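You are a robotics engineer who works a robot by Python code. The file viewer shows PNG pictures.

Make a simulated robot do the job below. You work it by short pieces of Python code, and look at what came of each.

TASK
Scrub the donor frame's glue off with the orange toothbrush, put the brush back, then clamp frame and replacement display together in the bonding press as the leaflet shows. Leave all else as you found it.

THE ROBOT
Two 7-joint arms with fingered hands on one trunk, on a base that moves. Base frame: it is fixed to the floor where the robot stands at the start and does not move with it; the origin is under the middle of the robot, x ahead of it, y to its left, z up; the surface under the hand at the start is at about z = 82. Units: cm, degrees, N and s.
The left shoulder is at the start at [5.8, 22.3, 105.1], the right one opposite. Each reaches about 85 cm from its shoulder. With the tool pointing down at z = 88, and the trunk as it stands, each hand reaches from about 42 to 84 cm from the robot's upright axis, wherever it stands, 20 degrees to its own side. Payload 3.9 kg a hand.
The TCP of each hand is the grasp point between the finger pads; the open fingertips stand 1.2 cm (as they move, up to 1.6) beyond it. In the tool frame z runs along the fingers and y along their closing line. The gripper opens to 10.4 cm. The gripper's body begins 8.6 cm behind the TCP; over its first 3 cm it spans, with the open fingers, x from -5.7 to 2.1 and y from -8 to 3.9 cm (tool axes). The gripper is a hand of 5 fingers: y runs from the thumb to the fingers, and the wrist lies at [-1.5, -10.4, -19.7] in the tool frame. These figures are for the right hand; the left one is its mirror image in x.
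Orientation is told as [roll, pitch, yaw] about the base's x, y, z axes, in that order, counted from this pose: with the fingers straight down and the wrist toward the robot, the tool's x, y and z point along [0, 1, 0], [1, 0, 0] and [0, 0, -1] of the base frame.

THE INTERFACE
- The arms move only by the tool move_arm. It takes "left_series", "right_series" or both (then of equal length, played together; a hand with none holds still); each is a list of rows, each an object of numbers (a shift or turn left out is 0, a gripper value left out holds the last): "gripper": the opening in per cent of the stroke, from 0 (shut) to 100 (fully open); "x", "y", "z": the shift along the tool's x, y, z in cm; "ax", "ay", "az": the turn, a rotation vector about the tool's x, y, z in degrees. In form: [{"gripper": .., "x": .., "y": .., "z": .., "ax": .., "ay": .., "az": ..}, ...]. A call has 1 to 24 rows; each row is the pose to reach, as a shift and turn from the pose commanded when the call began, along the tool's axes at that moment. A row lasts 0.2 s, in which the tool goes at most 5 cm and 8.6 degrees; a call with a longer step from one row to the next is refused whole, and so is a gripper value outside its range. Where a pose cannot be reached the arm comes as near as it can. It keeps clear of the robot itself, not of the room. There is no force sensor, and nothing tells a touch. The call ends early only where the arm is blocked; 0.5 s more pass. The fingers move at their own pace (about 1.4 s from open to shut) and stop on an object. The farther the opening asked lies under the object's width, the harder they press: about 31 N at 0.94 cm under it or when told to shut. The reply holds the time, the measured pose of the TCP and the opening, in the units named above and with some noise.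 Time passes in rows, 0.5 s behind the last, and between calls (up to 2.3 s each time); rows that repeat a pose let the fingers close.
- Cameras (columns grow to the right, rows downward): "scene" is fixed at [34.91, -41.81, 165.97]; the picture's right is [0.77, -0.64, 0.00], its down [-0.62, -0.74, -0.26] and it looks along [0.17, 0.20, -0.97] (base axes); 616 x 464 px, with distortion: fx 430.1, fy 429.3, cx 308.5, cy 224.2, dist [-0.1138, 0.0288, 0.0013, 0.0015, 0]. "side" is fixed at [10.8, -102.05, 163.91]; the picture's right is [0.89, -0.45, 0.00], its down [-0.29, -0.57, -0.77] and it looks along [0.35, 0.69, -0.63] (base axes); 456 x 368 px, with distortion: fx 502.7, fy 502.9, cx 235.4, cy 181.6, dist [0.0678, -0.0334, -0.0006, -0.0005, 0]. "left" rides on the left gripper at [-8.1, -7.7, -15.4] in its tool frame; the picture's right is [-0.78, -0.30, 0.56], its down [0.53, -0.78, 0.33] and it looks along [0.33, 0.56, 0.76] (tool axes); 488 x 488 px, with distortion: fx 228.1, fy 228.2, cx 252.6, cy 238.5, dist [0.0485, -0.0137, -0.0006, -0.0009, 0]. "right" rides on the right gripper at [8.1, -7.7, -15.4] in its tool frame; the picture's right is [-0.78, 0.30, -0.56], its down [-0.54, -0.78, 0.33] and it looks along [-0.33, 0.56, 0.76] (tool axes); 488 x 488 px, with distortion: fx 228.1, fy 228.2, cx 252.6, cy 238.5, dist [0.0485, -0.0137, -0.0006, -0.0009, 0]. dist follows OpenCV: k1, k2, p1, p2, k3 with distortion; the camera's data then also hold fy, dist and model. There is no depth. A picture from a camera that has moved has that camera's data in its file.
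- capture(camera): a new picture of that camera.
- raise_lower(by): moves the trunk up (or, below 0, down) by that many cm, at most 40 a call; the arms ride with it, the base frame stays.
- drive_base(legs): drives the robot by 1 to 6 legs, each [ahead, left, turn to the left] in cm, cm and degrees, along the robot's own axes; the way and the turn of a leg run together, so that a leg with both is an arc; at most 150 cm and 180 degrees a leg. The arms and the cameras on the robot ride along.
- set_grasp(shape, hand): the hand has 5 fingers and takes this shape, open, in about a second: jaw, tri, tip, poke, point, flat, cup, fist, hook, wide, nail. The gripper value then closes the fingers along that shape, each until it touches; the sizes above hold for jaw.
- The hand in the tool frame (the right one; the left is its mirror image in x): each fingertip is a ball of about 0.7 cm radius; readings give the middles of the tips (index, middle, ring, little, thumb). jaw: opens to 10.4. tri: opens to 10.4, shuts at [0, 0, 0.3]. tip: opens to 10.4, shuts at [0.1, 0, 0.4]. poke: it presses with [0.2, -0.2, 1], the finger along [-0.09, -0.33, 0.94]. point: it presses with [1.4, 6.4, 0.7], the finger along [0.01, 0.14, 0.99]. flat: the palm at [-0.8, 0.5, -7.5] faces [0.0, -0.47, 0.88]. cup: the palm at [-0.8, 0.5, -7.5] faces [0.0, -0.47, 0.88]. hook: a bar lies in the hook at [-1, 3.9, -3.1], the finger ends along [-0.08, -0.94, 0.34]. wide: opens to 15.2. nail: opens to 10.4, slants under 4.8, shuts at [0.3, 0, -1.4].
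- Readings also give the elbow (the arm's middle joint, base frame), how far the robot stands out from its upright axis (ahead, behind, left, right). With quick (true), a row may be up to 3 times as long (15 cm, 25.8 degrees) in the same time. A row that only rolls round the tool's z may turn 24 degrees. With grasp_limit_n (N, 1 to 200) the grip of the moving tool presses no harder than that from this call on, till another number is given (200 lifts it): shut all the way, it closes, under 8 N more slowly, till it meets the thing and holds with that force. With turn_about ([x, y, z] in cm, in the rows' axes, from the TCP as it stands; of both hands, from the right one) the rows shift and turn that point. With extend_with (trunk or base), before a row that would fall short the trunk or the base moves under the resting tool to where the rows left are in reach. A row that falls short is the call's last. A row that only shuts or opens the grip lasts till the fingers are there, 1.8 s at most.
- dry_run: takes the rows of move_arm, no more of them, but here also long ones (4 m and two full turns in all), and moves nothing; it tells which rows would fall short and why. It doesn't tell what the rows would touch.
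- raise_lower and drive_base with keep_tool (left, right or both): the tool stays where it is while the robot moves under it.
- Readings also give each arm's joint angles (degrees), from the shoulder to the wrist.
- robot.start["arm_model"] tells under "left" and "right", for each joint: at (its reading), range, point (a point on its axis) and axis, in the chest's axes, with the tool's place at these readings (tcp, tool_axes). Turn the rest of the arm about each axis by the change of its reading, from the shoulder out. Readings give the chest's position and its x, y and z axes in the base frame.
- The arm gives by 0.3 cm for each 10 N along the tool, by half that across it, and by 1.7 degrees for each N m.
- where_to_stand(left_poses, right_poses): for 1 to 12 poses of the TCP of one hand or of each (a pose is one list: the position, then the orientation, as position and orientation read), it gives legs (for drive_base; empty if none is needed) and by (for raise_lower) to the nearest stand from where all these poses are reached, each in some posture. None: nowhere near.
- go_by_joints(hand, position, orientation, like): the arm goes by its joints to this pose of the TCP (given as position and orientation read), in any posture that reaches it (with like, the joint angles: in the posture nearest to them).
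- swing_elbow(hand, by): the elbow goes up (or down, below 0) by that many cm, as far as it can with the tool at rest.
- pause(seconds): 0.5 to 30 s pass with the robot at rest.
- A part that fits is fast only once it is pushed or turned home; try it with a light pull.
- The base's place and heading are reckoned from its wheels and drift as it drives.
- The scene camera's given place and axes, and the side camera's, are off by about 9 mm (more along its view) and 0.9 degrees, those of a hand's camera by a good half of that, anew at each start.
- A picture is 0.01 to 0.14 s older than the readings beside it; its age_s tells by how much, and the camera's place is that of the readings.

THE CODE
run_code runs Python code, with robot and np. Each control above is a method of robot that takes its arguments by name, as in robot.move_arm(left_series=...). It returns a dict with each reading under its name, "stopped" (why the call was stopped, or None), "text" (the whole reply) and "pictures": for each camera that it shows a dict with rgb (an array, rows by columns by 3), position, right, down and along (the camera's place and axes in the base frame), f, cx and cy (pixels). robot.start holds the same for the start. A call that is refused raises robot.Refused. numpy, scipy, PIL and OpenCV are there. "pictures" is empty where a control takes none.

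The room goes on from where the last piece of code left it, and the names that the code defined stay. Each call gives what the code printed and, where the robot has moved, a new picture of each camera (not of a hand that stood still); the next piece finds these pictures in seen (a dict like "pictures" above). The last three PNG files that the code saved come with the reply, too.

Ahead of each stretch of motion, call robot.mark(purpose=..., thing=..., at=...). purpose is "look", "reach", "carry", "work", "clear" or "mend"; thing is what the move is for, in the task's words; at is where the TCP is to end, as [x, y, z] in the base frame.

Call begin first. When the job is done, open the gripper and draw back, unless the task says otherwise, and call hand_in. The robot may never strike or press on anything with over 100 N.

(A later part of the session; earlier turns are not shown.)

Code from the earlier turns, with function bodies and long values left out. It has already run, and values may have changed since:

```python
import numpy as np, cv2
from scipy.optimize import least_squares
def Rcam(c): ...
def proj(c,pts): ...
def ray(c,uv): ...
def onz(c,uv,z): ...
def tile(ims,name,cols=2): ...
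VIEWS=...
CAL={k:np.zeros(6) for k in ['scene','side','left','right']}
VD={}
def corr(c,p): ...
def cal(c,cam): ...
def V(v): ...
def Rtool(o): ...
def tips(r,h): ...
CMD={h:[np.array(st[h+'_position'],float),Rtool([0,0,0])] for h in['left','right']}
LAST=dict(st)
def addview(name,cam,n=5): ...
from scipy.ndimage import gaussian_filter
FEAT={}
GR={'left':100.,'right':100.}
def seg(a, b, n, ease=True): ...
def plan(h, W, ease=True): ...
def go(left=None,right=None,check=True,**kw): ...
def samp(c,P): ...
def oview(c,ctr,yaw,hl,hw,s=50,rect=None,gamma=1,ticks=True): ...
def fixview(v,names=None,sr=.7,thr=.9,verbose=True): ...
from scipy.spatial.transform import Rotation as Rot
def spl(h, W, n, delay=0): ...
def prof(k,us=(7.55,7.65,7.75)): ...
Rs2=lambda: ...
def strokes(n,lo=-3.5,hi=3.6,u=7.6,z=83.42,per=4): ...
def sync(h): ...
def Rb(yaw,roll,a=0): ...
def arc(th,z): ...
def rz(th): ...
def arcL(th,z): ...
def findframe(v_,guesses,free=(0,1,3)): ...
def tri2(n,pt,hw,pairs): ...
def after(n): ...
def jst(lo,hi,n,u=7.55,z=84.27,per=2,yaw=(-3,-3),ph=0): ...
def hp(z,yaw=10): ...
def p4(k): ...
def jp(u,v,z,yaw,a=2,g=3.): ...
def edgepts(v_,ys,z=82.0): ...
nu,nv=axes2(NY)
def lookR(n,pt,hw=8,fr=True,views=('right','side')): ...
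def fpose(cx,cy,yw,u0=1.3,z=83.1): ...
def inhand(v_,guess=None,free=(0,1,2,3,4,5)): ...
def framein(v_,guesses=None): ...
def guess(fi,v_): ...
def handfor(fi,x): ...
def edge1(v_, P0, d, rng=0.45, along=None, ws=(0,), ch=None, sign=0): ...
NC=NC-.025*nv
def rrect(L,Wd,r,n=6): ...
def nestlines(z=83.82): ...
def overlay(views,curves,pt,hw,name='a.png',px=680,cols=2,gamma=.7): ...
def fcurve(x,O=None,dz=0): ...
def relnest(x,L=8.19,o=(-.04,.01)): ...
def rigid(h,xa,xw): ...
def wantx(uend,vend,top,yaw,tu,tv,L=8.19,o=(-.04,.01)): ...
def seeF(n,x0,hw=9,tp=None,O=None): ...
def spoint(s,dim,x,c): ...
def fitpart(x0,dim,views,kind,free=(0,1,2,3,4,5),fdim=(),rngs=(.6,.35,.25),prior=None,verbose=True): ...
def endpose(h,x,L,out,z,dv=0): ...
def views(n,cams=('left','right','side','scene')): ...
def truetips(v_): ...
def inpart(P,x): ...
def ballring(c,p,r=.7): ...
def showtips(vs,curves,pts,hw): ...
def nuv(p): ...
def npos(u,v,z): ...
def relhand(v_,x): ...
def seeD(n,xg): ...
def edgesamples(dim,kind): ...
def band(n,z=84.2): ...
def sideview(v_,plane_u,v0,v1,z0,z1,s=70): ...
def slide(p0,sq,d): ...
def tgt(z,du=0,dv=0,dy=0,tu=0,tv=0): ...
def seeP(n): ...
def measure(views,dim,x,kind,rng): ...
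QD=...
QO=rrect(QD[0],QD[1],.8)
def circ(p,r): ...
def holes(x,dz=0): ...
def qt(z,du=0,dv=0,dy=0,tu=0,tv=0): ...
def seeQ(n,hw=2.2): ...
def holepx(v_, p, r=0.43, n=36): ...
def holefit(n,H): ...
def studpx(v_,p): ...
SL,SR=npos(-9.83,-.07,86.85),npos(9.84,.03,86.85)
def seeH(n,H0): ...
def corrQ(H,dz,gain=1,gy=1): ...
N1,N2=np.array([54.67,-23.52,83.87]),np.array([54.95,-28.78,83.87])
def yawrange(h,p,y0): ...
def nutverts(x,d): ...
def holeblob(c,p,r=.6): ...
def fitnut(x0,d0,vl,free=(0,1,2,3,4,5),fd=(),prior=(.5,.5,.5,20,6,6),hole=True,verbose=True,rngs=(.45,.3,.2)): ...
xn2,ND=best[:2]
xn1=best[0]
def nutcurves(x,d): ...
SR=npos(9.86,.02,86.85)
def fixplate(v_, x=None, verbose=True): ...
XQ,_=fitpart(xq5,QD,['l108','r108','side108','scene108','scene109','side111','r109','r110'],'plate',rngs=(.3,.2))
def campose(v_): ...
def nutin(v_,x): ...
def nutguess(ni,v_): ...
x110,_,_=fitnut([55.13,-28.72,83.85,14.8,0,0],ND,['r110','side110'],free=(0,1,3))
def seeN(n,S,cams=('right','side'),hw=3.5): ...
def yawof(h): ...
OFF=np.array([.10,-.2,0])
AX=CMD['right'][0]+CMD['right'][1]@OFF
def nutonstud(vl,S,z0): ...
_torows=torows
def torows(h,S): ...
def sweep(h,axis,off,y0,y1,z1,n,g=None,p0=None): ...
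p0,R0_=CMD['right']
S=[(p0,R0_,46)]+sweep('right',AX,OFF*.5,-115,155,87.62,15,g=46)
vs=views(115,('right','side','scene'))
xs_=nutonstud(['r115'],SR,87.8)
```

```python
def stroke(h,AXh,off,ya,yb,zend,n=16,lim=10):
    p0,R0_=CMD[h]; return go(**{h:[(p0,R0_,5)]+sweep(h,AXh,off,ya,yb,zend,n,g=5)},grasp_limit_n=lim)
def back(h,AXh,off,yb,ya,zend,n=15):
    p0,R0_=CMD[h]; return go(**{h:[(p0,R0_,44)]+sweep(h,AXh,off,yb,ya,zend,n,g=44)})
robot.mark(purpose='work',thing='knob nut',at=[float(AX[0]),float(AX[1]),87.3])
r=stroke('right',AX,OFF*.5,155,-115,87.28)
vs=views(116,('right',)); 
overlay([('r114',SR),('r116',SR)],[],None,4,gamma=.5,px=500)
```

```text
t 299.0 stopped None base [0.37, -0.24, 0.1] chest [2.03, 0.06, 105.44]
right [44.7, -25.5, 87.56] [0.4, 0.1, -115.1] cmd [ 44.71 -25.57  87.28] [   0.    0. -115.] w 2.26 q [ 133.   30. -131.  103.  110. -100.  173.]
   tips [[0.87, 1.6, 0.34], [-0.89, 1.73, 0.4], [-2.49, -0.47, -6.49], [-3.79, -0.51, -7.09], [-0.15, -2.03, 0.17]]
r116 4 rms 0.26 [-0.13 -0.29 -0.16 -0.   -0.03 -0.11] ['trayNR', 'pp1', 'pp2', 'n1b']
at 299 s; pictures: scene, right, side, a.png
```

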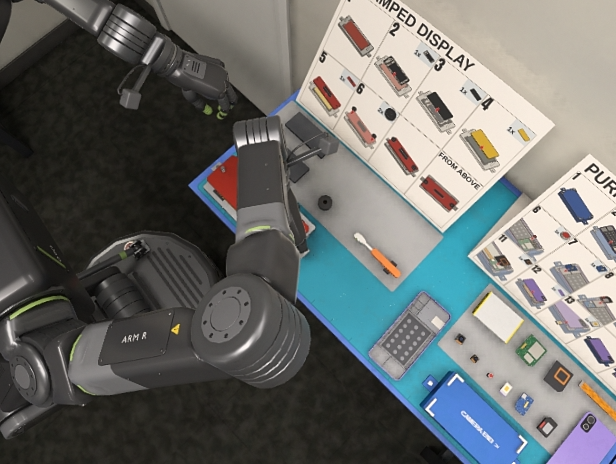

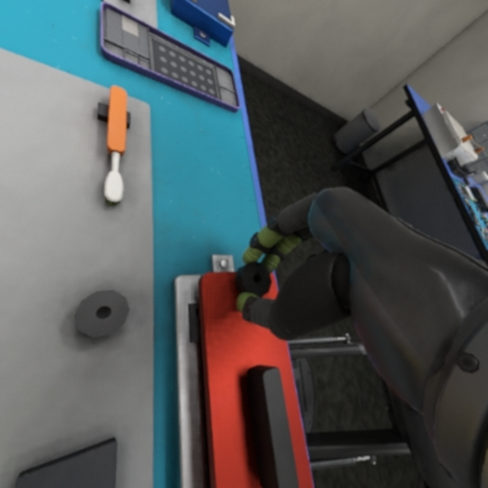

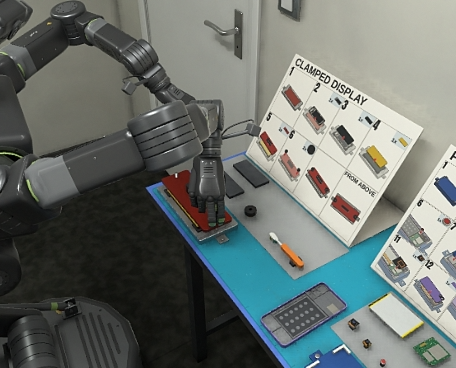

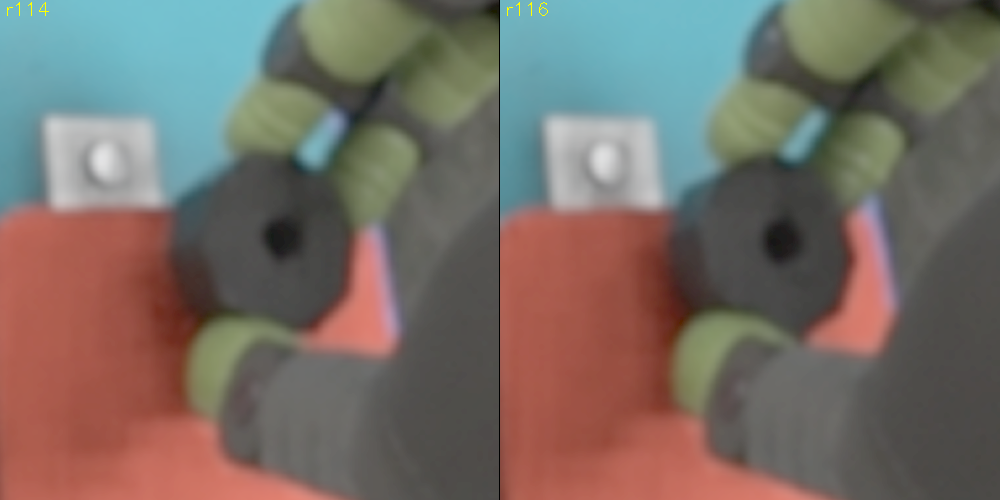

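```python
robot.mark(purpose='work',thing='knob nut',at=[float(AX[0]),float(AX[1]),87.55])
r=back('right',AX,OFF*.5,-115,155,87.55)
vs=views(117,('right','scene'))
def alignview(v_,ref,patches):
    # pose of v_ from small flat patches of a reference view: list of (centre, half size)
    cam=VIEWS[v_]['cam']; Gs=[]
    for p,(a,b) in patches:
        A,B=np.meshgrid(np.arange(-a,a,.06),np.arange(-b,b,.06)); Gs.append(p+A[...,None]*nu+B[...,None]*nv)
    def ims(c,bl):
        o=[]
        for G in Gs:
            im=gaussian_filter(samp(c,G)[0],(bl,bl,0)); im=im-im.mean((0,1)); o.append((im/(im.std()+3))[2:-2:2,2:-2:2].ravel())
        return np.concatenate(o)
    d=VD.get(ref,np.zeros(6)).copy()
    for bl in (4,1.5):
        T=ims(V(ref),bl); f=lambda d:np.r_[(ims(corr(VIEWS[v_]['c'],CAL[cam]+d),bl)-T),(d-VD[ref])/.15]
        def jac(d): return np.array([(f(d+e)-f(d-e))/.04 for e in np.eye(6)*.02]).T
        o=least_squares(f,d,jac=jac,loss='soft_l1',f_scale=.3,max_nfev=15); d=o.x
    VD[v_]=d; print(v_,'aligned',d.round(2),'rms %.2f'%np.sqrt(np.mean(o.fun**2)))
PA=[(npos(12.5,0,82.3),(1.2,1.6)),(npos(10.9,-3.2,85.43),(.8,1.1)),(npos(11,-5,83.4),(.8,.8)),(npos(11,5.3,83.0),(.8,.7)),(N1,(1.9,1.9)),(npos(1.3,11,82.85),(1,2.8)),(npos(20,8.3,82.1),(2,1))]
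alignview('r117','r115',PA)
def holez(v_,S):
    c=V(v_); hb=holeblob(c,S+[0,0,.9]); d=ray(c,hb); t=((S-c['position'])[:2]@d[:2])/(d[:2]@d[:2]); p=c['position']+t*d; return p[2]-S[2],np.cross(np.r_[d[:2],0],p-S)[2]/np.linalg.norm(d[:2])
for v in ('r115','r117'): print(v,np.round(holez(v,SR),3)); xs_=nutonstud([v],SR,87.8)
overlay([('r115',SR),('r117',SR)],[(circ(SR,.36),(255,255,0)),(fcurve(XQ,QO),(0,255,255))],None,5,gamma=.5,px=600)
```

```text
t 303.8 stopped None base [0.37, -0.23, 0.1] chest [1.97, 0.05, 105.77]
right [44.73, -25.23, 87.59] [0.0, -0.3, 155.3] cmd [ 44.73 -25.42  87.55] [  0.   0. 155.] w 4.59 q [ 109.   46. -101.   84.  130. -104. -115.]
   tips [[0.96, 2.94, 0.41], [-0.93, 3.0, 0.4], [-2.41, -0.67, -5.65], [-3.62, -0.84, -6.21], [0.03, -3.03, 0.31]]
r117 1 rms 0.05 [-0.32  0.05 -0.04  0.03  0.05 -0.03] ['n1b']
r117 aligned [-0.29 -0.08 -0.27 -0.07  0.07 -0.03] rms 0.04
r115 [ 1.025 -0.022]
nut top over stud top 0.98 xy off [0.01 0.04] spin 5.6 cost 0.39
r117 [ 0.94  -0.012]
nut top over stud top 0.93 xy off [0.01 0.01] spin 22.4 cost 0.19
at 304 s; pictures: scene, right, side, a.png
```

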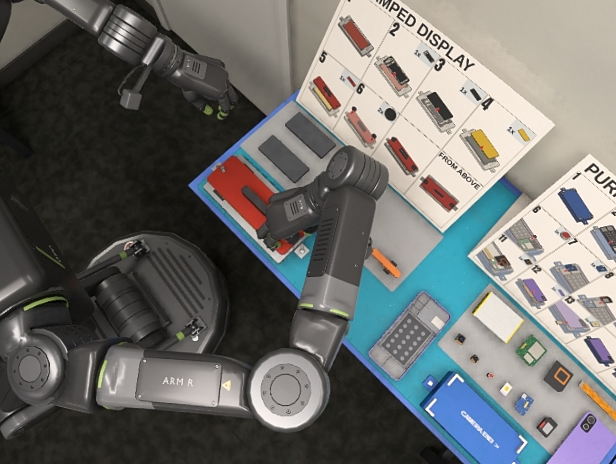

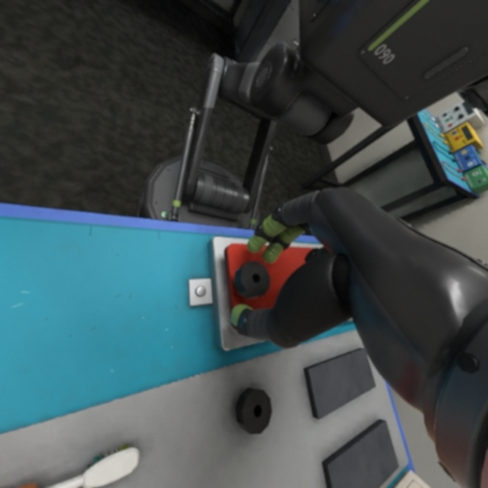

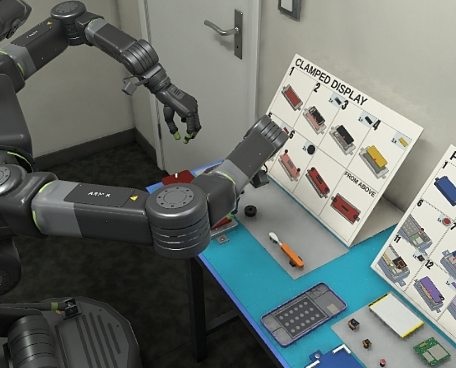

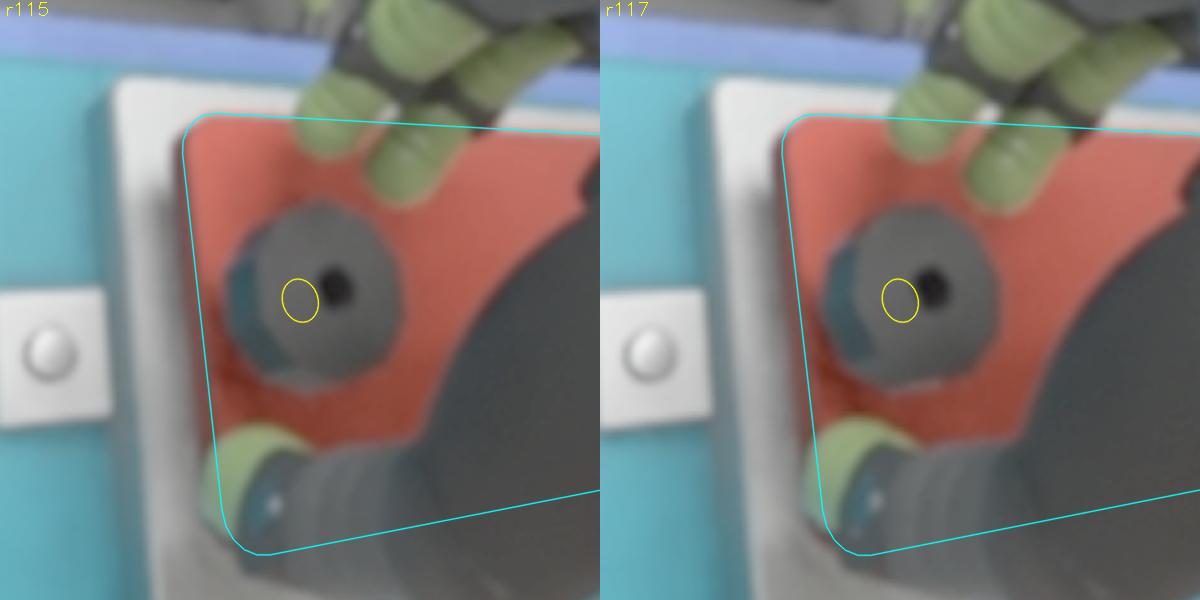

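```python
import io,contextlib
def quiet(f,*a,**k):
    with contextlib.redirect_stdout(io.StringIO()): return f(*a,**k)
def leftend(n):
    addview(f'l{n}','left',4); quiet(fixview,f'l{n}')
    x,_=fitpart(XQ,QD,[f'l{n}'],'plate',free=(2,5),rngs=(.4,.25),verbose=False); return holes(x)[0][2]
print('left end',round(leftend(117),2))
nview=118; hist=[(.94,22.4)]
for k in range(5):
    ztop=hist[-1][0]
    robot.mark(purpose='work',thing='knob nut',at=[float(AX[0]),float(AX[1]),float(86.32+ztop)])
    r=quiet(stroke,'right',AX,OFF*.5,155,-115,86.32+ztop)
    if r is None or r['stopped']: print('stop',r and r['text']); break
    a=(r['right_position'][2],r['right_orientation'][2],r['right_width'])
    r=quiet(back,'right',AX,OFF*.5,-115,155,86.55+ztop)
    if r is None or r['stopped']: print('stop',r and r['text']); break
    v=f'r{nview}'; addview(v,'right',6); quiet(alignview,v,'r115',PA); hz=holez(v,SR)[0]; xs_=quiet(nutonstud,[v],SR,86.85+hz); sp=xs_[3]%36
    le=leftend(nview); print(v,'top %.3f'%hz,'d %.3f'%(hz-ztop),'spin step %.0f'%((hist[-1][1]-sp)%36),'left end %.2f'%le,a); hist.append((hz,sp)); nview+=1
    if ztop-hz<.04: break
overlay([('r115',SR),(v,SR)],[(circ(SR,.36),(255,255,0)),(fcurve(XQ,QO),(0,255,255))],None,5,gamma=.5,px=600)
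```

```text
left end 85.48
r118 top 0.867 d -0.073 spin step 9 left end 85.49 (87.44, -114.9, 2.17)
r119 top 0.829 d -0.038 spin step 10 left end 85.52 (87.28, -115.2, 2.17)
at 323 s; pictures: scene, side, a.png
```

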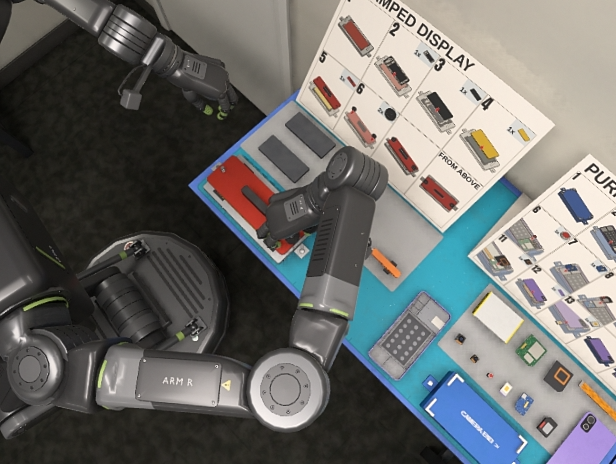

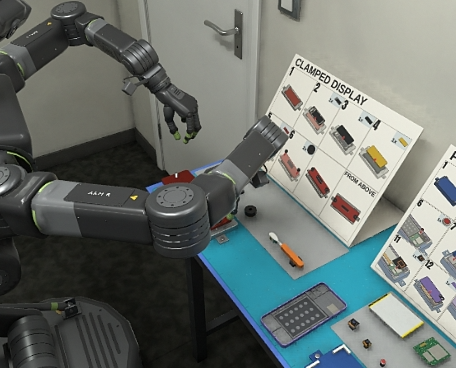

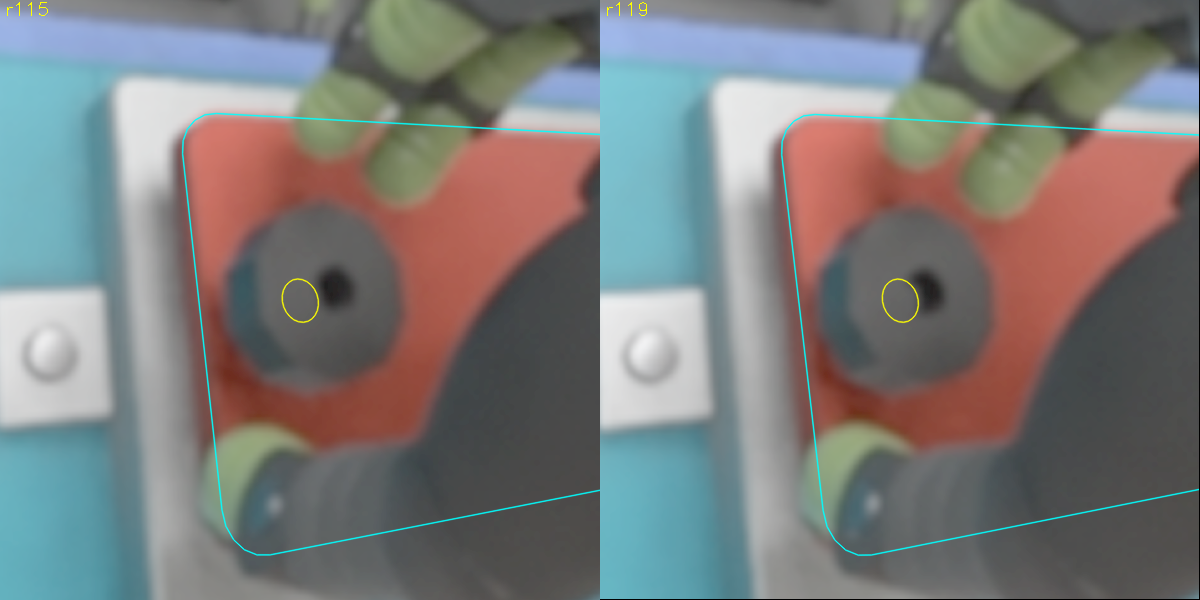

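```python
def nutz(v_,S,z0):
    b=min((fitnut([*S[:2],z0,s,0,0],ND*[.97,1],[v_],free=(2,3),verbose=False,hole=False,prior=(.05,.05,.5,30,4,4),rngs=(.3,.2,.15)) for s in (0,9,18,27)),key=lambda o:o[2])
    return b[0][2]-S[2],b[0][3]%36,b[2]
for v in ('r115','r117','r118','r119'): print(v,np.round(nutz(v,SR,87.75),3),round(holez(v,SR)[0],3))
ims=[]
for v in ('r115','r117','r118','r119'): ims.append(oview(V(v),SR+[0,0,.9],5.4,2.6,2.6,64,gamma=.5))
tile(ims,'a.png',4)
```

```text
r115 [1.04  4.328 0.285] 1.025
r117 [ 0.935 26.482  0.259] 0.94
r118 [ 0.826 16.264  0.082] 0.867
r119 [0.83  1.633 0.516] 0.829
at 323 s; pictures: a.png
```

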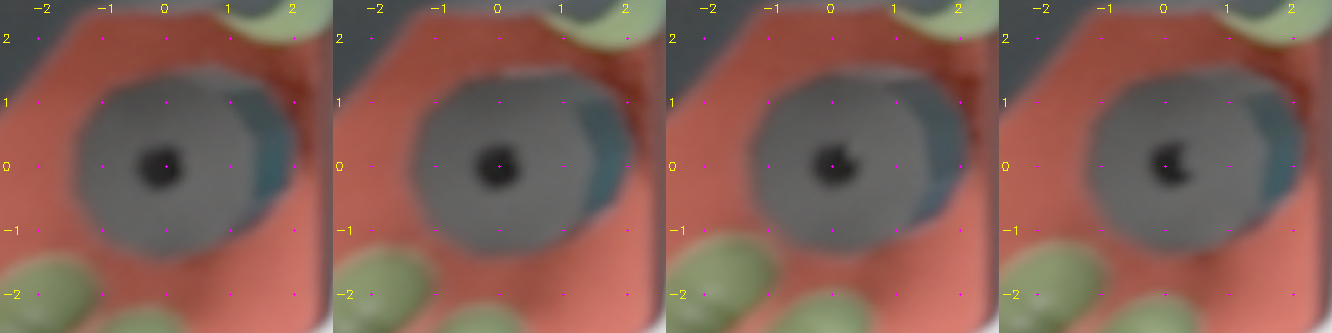

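```python
hist=[(.78,1.6)]; vlist=['r119']
for k in range(4):
    ztop=.78-.08*k
    robot.mark(purpose='work',thing='knob nut',at=[float(AX[0]),float(AX[1]),float(86.32+ztop)])
    r=quiet(stroke,'right',AX,OFF*.5,155,-115,86.34+ztop)
    if r is None or r['stopped']: print('stop',r and r['text']); break
    a=(r['right_position'][2],r['right_orientation'][2],r['right_width'])
    r=quiet(back,'right',AX,OFF*.5,-115,155,86.57+ztop)
    if r is None or r['stopped']: print('stop',r and r['text']); break
    v=f'r{nview}'; addview(v,'right',6); quiet(alignview,v,'r115',PA); hz,sp,cst=nutz(v,SR,86.78+ztop); vlist.append(v)
    le=leftend(nview); st=(hist[-1][1]-sp)%36; print(v,'top %.3f'%hz,'spin step %.0f'%st,'cost %.2f'%cst,'left end %.2f'%le,a); hist.append((hz,sp)); nview+=1
    if le>85.6 or st<4 or st>26: break
tile([oview(V(v),SR+[0,0,.6],5.4,2.6,2.6,52,gamma=.5) for v in vlist],'a.png',5)
```

```text
r120 top 0.652 spin step 13 cost 0.08 left end 85.46 (87.23, -115.1, 2.12)
r121 top 0.481 spin step 17 cost 0.23 left end 85.47 (87.18, -115.0, 2.17)
r122 top 0.409 spin step 9 cost 0.31 left end 87.24 (87.14, -114.9, 2.05)
at 352 s; pictures: scene, side, a.png
```

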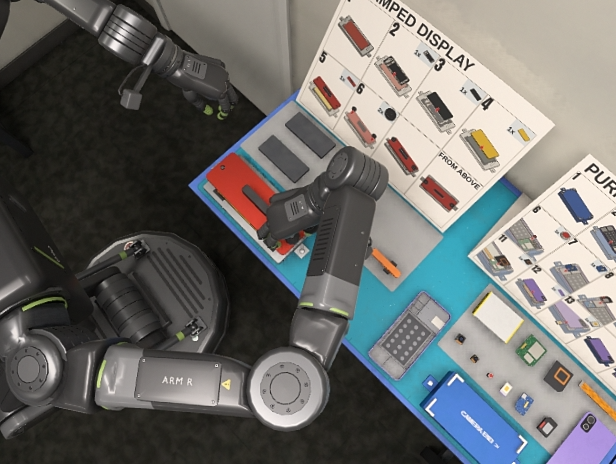

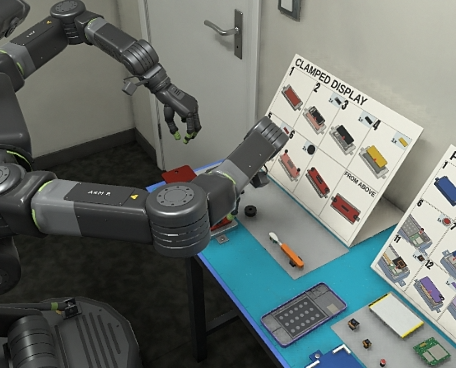

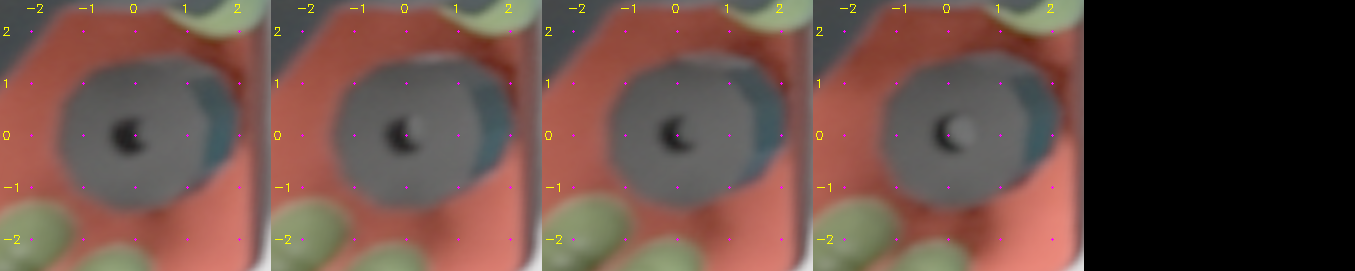

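```python
vs=views(123,('left','scene','side'))
x,_=fitpart(XQ+[0,0,.6,0,0,4],QD,vs,'plate',rngs=(.8,.5,.3,.2),prior=[.3,.3,1,2,3,5]); print([nuv(p).round(2) for p in holes(x)])
cur=[(fcurve(x,QO),(0,255,0)),(circ(SL,.36),(255,255,0))]+[(circ(p,.43),(0,255,255)) for p in holes(x)]
overlay([('l121',NC-4*nu+[0,0,2]),('l123',NC-4*nu+[0,0,2]),('scene123',NC-5*nu+[0,0,2]),('side123',NC-5*nu+[0,0,2])],[],None,9,gamma=.7)
overlay([('l123',SL),('scene123',SL),('side123',SL)],cur,None,5,gamma=.7,name='b.png',px=450,cols=3)
```

```text
l123 9 rms 0.31 [-0.   -0.04  0.14  0.05  0.01  0.14] ['trayNL', 'L6', 'L2x', 'Lp2', 'Lp3', 'L5', 'Lp6', 'Lp7', 'n1b']
fit [ 43.91 -15.72  86.13   5.74  -0.16   5.04] [22.1   7.61  0.63] {'l123': (30, 32), 'scene123': (19, 20), 'side123': (14, 14)}
[array([-9.74,  0.  , 86.99]), array([ 9.85,  0.12, 85.26])]
at 352 s; pictures: a.png, b.png
```

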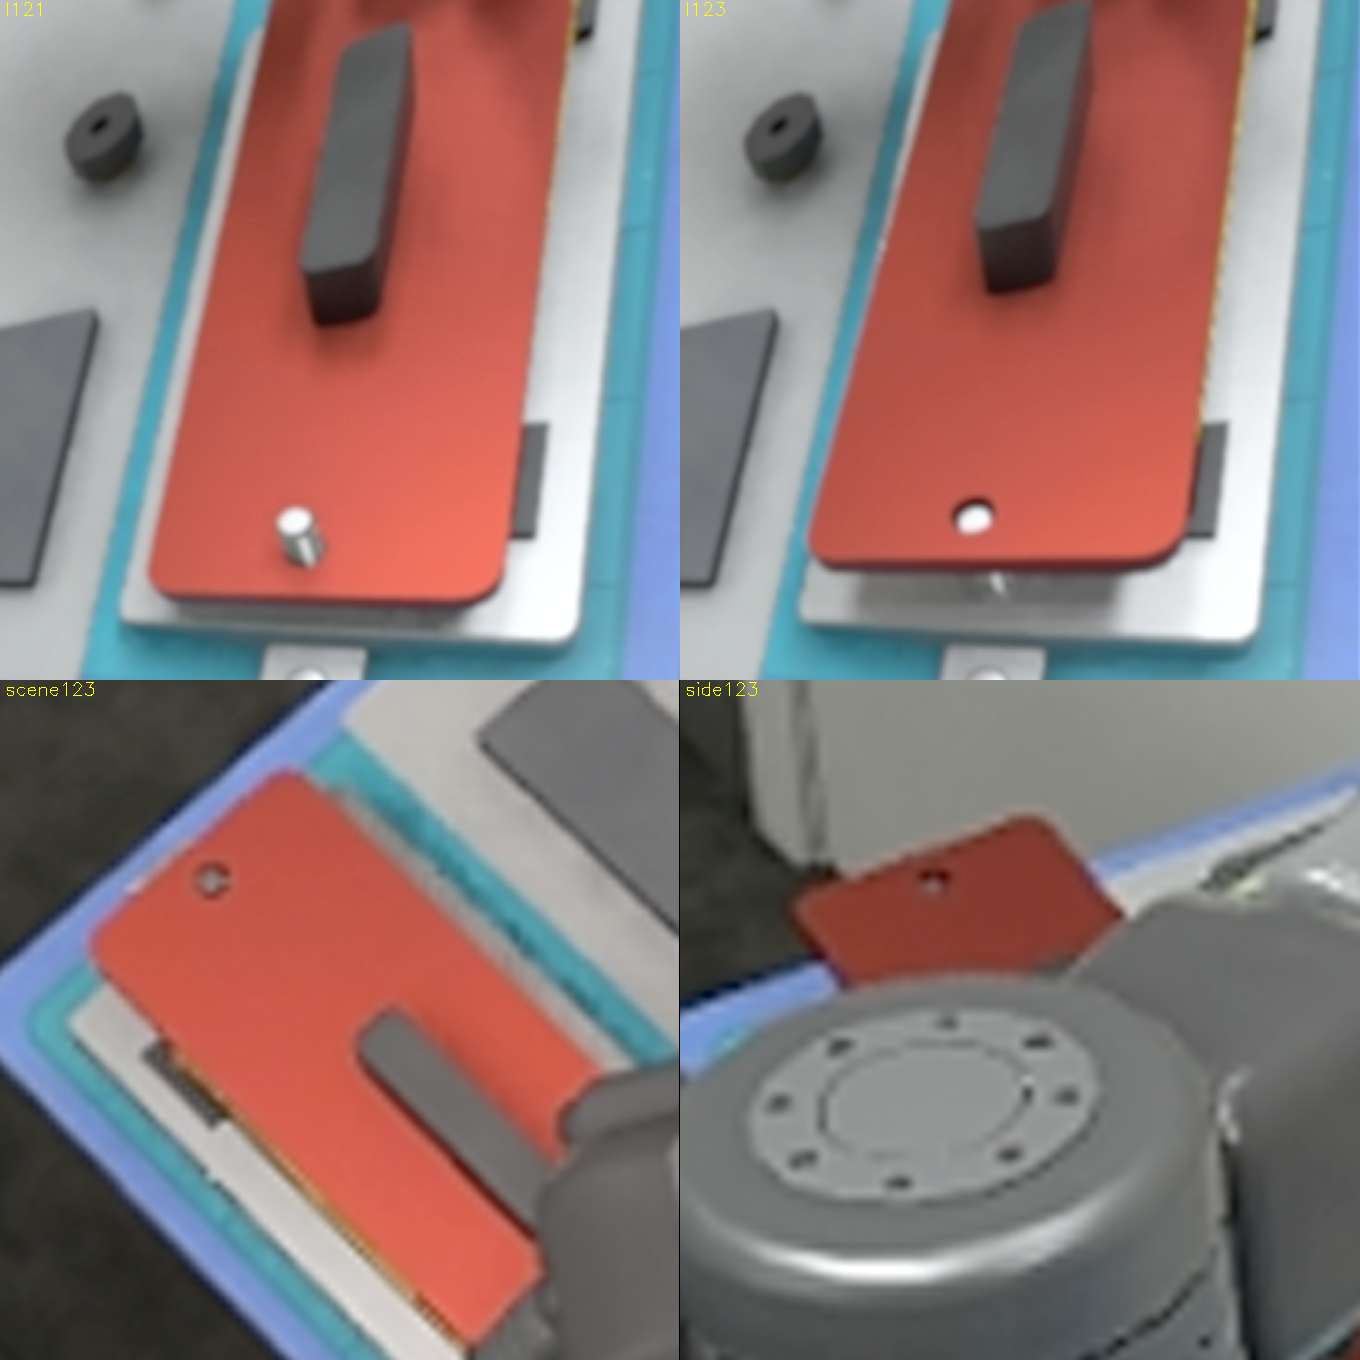

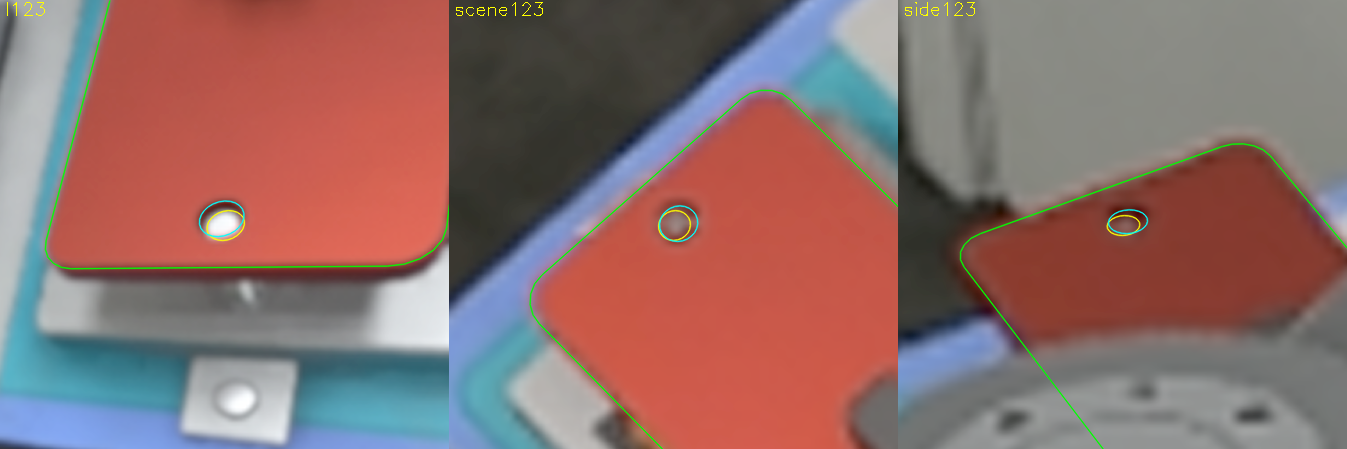

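```python
robot.mark(purpose='mend',thing='knob nut',at=[float(AX[0]),float(AX[1]),87.2])
r=go(right=sweep('right',AX,OFF*.5,155,-115,87.1,15,g=44))
r=stroke('right',AX,OFF*.5,-115,155,87.15)
vs=views(124,('left','scene','side'))
x,_=fitpart(XQ,QD,vs,'plate',rngs=(.8,.5,.3,.2),prior=[.3,.3,1,2,3,5]); print([nuv(p).round(2) for p in holes(x)])
overlay([('l121',NC-4*nu+[0,0,2]),('l124',NC-4*nu+[0,0,2])],[],None,9,gamma=.7)
```

```text
t 355.3 stopped None base [0.36, -0.23, 0.1] chest [1.99, -0.08, 105.92]
right [44.86, -25.61, 87.0] [0.2, 0.2, -115.1] cmd [ 44.71 -25.57  87.1 ] [   0.    0. -115.] w 4.61 q [ 132.   30. -131.  103.  110. -100.  173.]
   tips [[0.89, 3.03, 0.47], [-0.81, 3.04, 0.4], [-2.54, -0.71, -5.51], [-3.61, -0.75, -6.13], [-0.05, -3.12, 0.35]]
t 360.0 stopped None base [0.37, -0.24, 0.1] chest [1.98, -0.11, 105.7]
right [44.68, -25.53, 87.1] [-0.1, 0.2, 154.9] cmd [ 44.73 -25.42  87.15] [  0.   0. 155.] w 2.58 q [ 110.   47. -103.   84.  130. -103. -116.]
   tips [[0.94, 1.66, 0.25], [-0.85, 1.93, 0.33], [-2.58, -0.53, -6.44], [-3.63, -0.52, -7.05], [-0.11, -1.92, 0.15]]
l124 8 rms 0.35 [-0.06 -0.02  0.13  0.03  0.01  0.07] ['trayNL', 'L6', 'L2x', 'Lp2', 'Lp3', 'Lp6', 'Lp7', 'n1b']
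fit [ 43.87 -15.59  85.46   5.55  -0.39   0.17] [22.1   7.61  0.63] {'l124': (26, 29), 'scene124': (22, 24), 'side124': (10, 10)}
[array([-9.91,  0.01, 85.49]), array([ 9.75,  0.06, 85.44])]
at 360 s; pictures: scene, right, side, a.png
```

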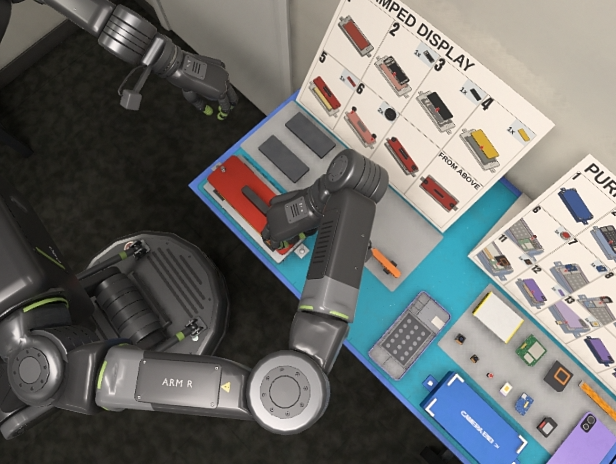

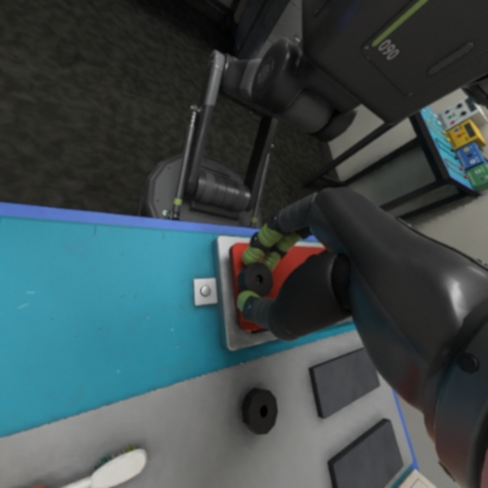

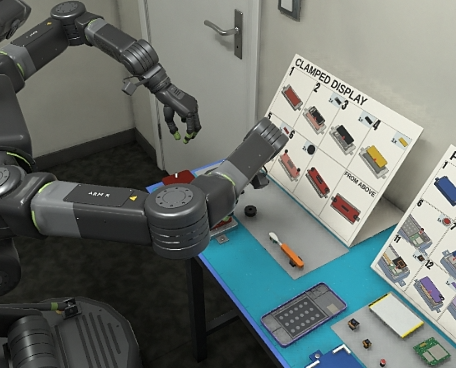

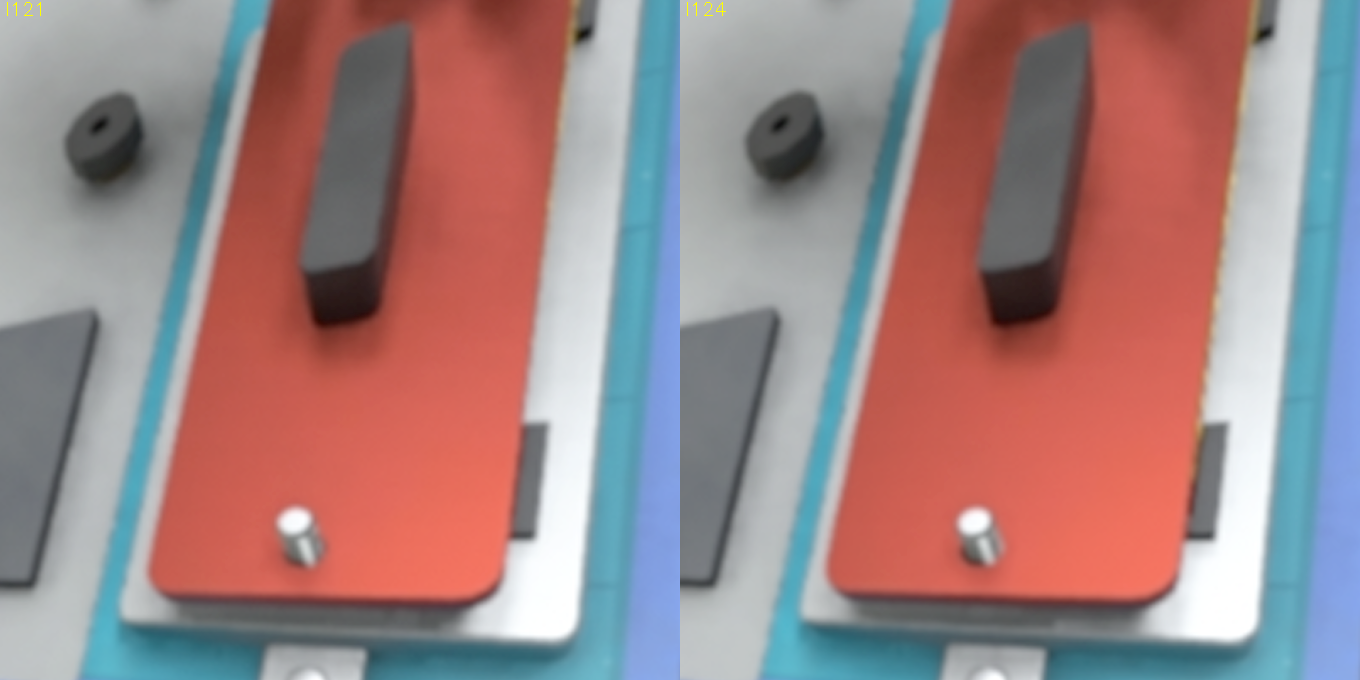

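```python
for k in ['n1b','n1']: FEAT.pop(k,None)
N1=xn1[:3].copy(); p0,R0_=CMD['right']; RN=Rtool([0,0,145]); pn=np.r_[N1[:2],85.3]+RN@[0,.08,0]
robot.mark(purpose='reach',thing='second knob nut',at=[float(a) for a in pn])
Sr=[(p0,R0_,42)]+spl('right',[(p0+[0,0,2.4],None,42),(.4*p0+.6*pn+[0,0,3.3],RN,42),(pn+[-.3,0,1.3],RN,42),(pn,RN,42)],12)
Sr=[(p,R,42) for p,R,g in Sr]
Sl=spl('left',[([54,16,92],[0,0,-50],None)],10,delay=1)
r=go(left=Sl,right=Sr)
vs=views(125,('right','left','scene'))
c=V('r125'); hb=holeblob(c,N1); print('hole seen at',(onz(c,hb,83.86)-N1).round(2))
print((np.array(tips(LAST,'right'))[[0,1,4]]-N1).round(2).tolist())
showtips(['r125','r125'],[(circ(N1,1.48),(0,255,0)),(circ(N1,.39),(0,255,0))],[('r125',N1),('scene125',N1)],6)
for sg,y0 in ((1,120),(-1,20)):
    S=seg((CMD['right'][0],CMD['right'][1],42),(SL+[0,0,4],Rtool([0,0,120]),42),3,False)+[(SL+[0,0,.6],Rtool([0,0,120+sg*(5 if sg>0 else 13)*k]),42) for k in range(21)]
    print(robot.dry_run(right_series=torows('right',S))['text'][:200])
```

```text
t 364.7 stopped None base [0.37, -0.23, 0.1] chest [2.06, 0.01, 105.73]
left [54.18, 16.05, 91.96] [-0.1, 0.0, -50.1] cmd [54. 16. 92.] [  0.   0. -50.] w 1.14 q [108.  52. -90. 101.  97. -59.  -0.]
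   tips [[-0.93, 1.3, 0.42], [0.88, 1.17, 0.45], [2.49, -0.66, -5.44], [3.81, -0.82, -6.12], [0.03, -1.29, 0.36]]
right [54.79, -23.65, 85.21] [0.2, 0.0, 145.1] cmd [ 54.61 -23.45  85.3 ] [  0.   0. 145.] w 4.47 q [ 105.   30. -102.   51.  131. -106. -122.]
   tips [[0.98, 2.91, 0.42], [-0.87, 2.93, 0.41], [-2.5, -0.75, -5.59], [-3.71, -0.8, -6.23], [0.01, -2.92, 0.18]]
no landmarks
r125 0 rms 0.00 [0. 0. 0. 0. 0. 0.] []
l125 5 rms 0.29 [-0.02 -0.01  0.21  0.02 -0.03 -0.01] ['trayNL', 'L6', 'Lp3', 'L5', 'Lp7']
hole seen at [ 0.04  0.42 -0.  ]
[[-2.83, 0.7, 0.93], [-1.79, 2.23, 0.94], [2.5, -1.83, 1.17]]
every row is in reach
right fingertips at the last pose, as now bent (base frame): [[41.3, -8.4, 87.1], [40.2, -7.1, 87.1], [41.8, -3.5, 93.1], [41.1, -2.5, 93.7], [45.1, -4.0, 87.3]]
right hand would fall short: row 24 (row 24: joint 3, 7 at its end (1 is at the shoulder); short by 0.2 cm and 14.0 degrees; another posture of the arm reaches the last pose; with extend_with the robo
at 365 s; pictures: scene, right, left, side, a.png
```

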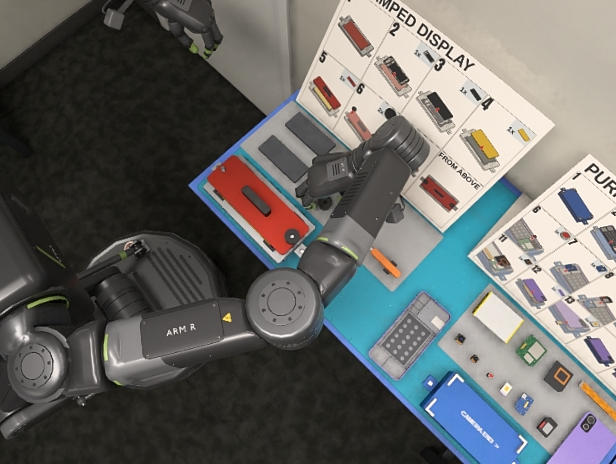

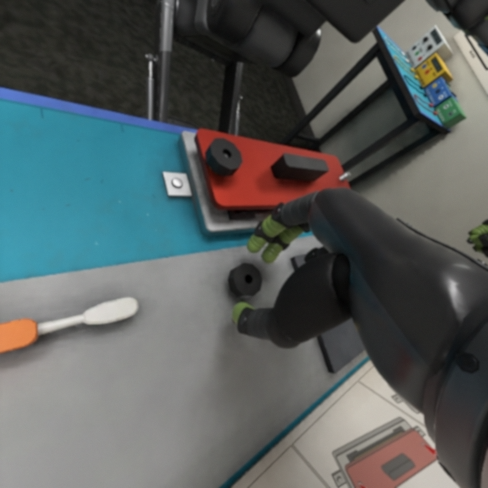

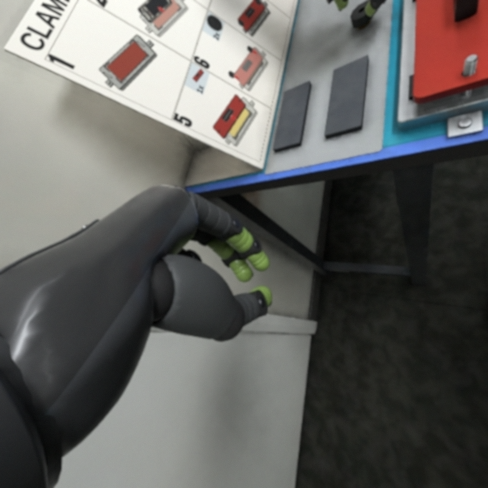

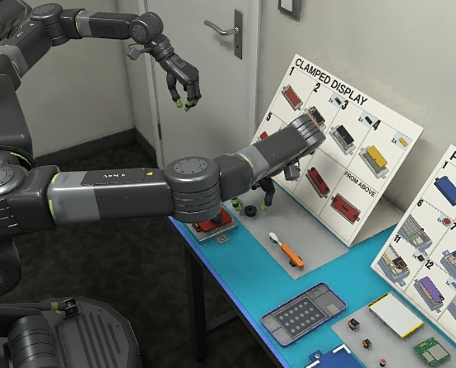

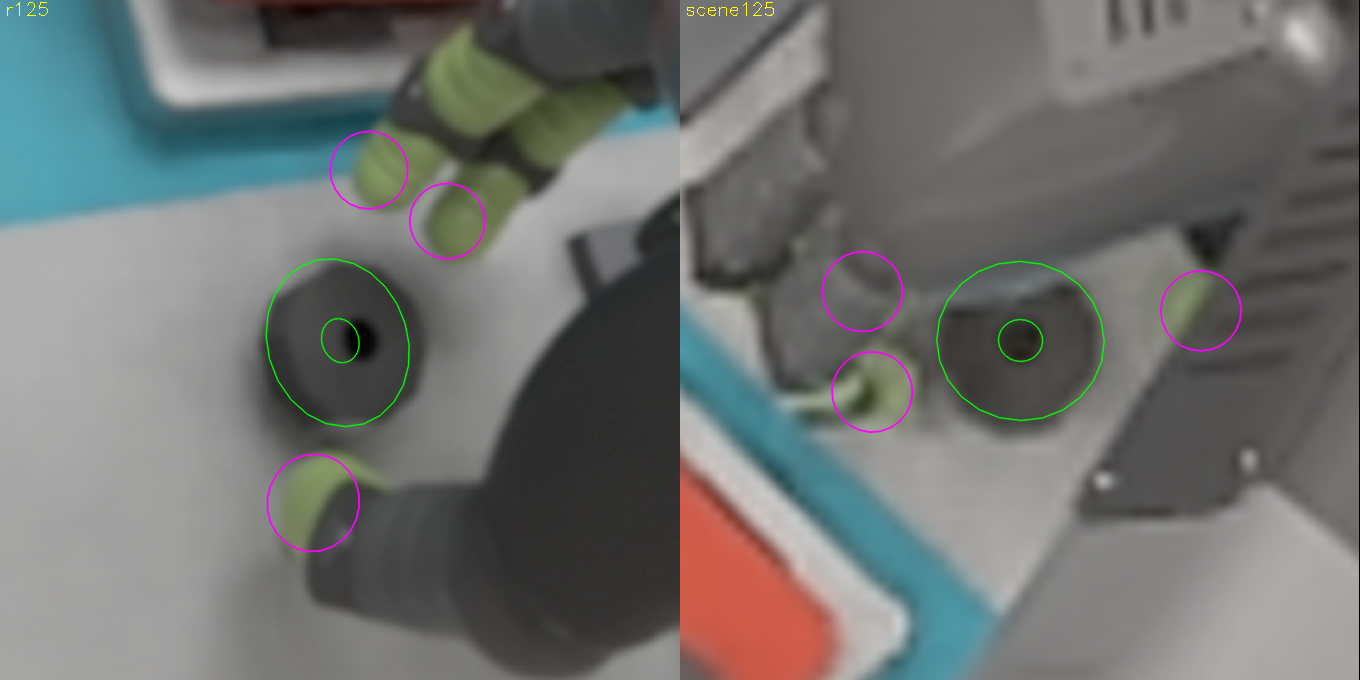

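```python
def fixpts(v_,pts,x=None,plate=True):
    x=XQ if x is None else x; cam=VIEWS[v_]['cam']
    for rng in (.6,.35,.2):
        M=measure([v_],QD,x,'plate',rng) if plate else []; c=V(v_); PP=np.array([spoint(s,QD,x,c)[0] for _,s,q,nn in M]); Q=np.array([m[2] for m in M]); NN=np.array([m[3] for m in M])
        def f(d):
            c=corr(VIEWS[v_]['c'],CAL[cam]+d); return np.r_[np.ravel([(proj(c,p)-q)/.15 for p,q in pts]),((proj(c,PP)-Q)*NN).sum(1)/.3 if len(M) else [],d/np.array([.25]*3+[.12]*3)]
        o=least_squares(f,VD.get(v_,np.zeros(6)),loss='soft_l1'); VD[v_]=o.x
    print(v_,len(M),o.x.round(2),'cam shift',(V(v_)['position']-cal(VIEWS[v_]['c'],cam)['position']).round(2))
fixpts('r125',[(np.r_[N1[:2],83.86],hb)])
def camtcp(v_):
    p_,R_=campose(v_); return p_+R_@CT[0],R_@CT[1]
# TCP in the camera's frame, averaged over many readings
A=[];B=[]
for v in VIEWS:
    if v[0]=='r' and v[1:].isdigit() and int(v[1:])>60:
        c=cal(VIEWS[v]['c'],'right'); rd=VIEWS[v]['rd']; A.append((np.array(rd['right_position'])-c['position'])@Rcam(c).T); B.append(Rcam(c)@Rtool(rd['right_orientation']))
CT=(np.mean(A,0),Rot.from_matrix(B).mean().as_matrix()); print(np.std(A,0).round(2))
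for v,N in (('r109',N2),('r110',x110[:3]),('r125',N1)):
    p_,R_=camtcp(v); print(v,'nut top in tool',((N-p_)@R_).round(2),p_.round(2))
```

```text
r125 1 [-0.34  0.03  0.14  0.01  0.02 -0.1 ] cam shift [-0.08 -0.19 -0.3 ]
[0.09 0.1  0.09]
r109 nut top in tool [-0.06 -0.05  1.54] [ 55.   -28.72  85.41]
r110 nut top in tool [ 0.17 -0.03 -0.12] [ 55.18 -28.88  83.73]
r125 nut top in tool [-0.13  0.19  1.13] [ 54.76 -23.71  84.99]
at 365 s; pictures: none, as the robot has not moved
```

```python
p0,R0_=CMD['right']; p1=p0+R0_@[-.15,.22,1.35]
robot.mark(purpose='reach',thing='second knob nut',at=[float(a) for a in p1])
r=go(right=plan('right',[(p1,None,38,4),(p1,None,5,1),(p1,None,5,1)]),grasp_limit_n=10)
vs=views(126,('right','scene','side'))
PB=[(npos(12.5,0,82.3),(1.2,1.6)),(npos(11,-5,83.4),(.8,.8)),(npos(11,5.0,83.2),(.8,.8)),(npos(20,8.3,82.1),(2,1)),(npos(10.8,3.5,85.43),(.8,.8)),(npos(18.5,10,83.2),(1.6,1.2))]
alignview('r126','r125',PB)
c=V('r126'); hb2=holeblob(c,N1); print('hole px',hb2.round(1),'moved',(onz(c,hb2,83.86)-N1).round(2))
hs=holeblob(V('scene126'),N1); hs0=holeblob(V('scene125'),N1); print('scene moved',None if hs is None else (onz(V('scene126'),hs,83.86)-onz(V('scene125'),hs0,83.86)).round(2))
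b=min((fitnut([*onz(c,hb2,83.86),s,0,0],ND,['r126'],free=(0,1,3,4,5),verbose=False,prior=(.3,.3,.3,30,4,4)) for s in (0,9,18,27)),key=lambda o:o[2]); x126=b[0]; print(x126.round(2),b[2])
p_,R_=camtcp('r126'); print('nut top in tool',((x126[:3]-p_)@R_).round(2))
overlay(vs,nutcurves(x126,ND),x126[:3],3.5,gamma=.5,px=450,cols=3)
```

```text
t 367.2 stopped None base [0.37, -0.23, 0.1] chest [2.06, 0.01, 105.72]
right [54.71, -23.23, 83.98] [0.2, 0.0, 145.2] cmd [ 54.52 -23.2   83.95] [  0.   0. 145.] w 2.4 q [ 103.   30. -102.   51.  130. -105. -122.]
   tips [[0.84, 1.98, 0.29], [-0.92, 1.77, 0.27], [-2.53, -0.7, -6.22], [-3.61, -0.82, -6.7], [-0.02, -1.87, 0.13]]
no landmarks
r126 0 rms 0.00 [0. 0. 0. 0. 0. 0.] []
r126 aligned [-0.26  0.11  0.07 -0.07  0.04 -0.1 ] rms 0.07
hole px [254.  276.5] moved [-0.05  0.03 -0.  ]
scene moved [-0.04 -0.06  0.  ]
[ 54.62 -23.47  83.86   1.65  -0.88  -2.1 ] 0.4182345368091471
nut top in tool [ 0.05 -0.01 -0.11]
at 367 s; pictures: scene, right, side, a.png
```

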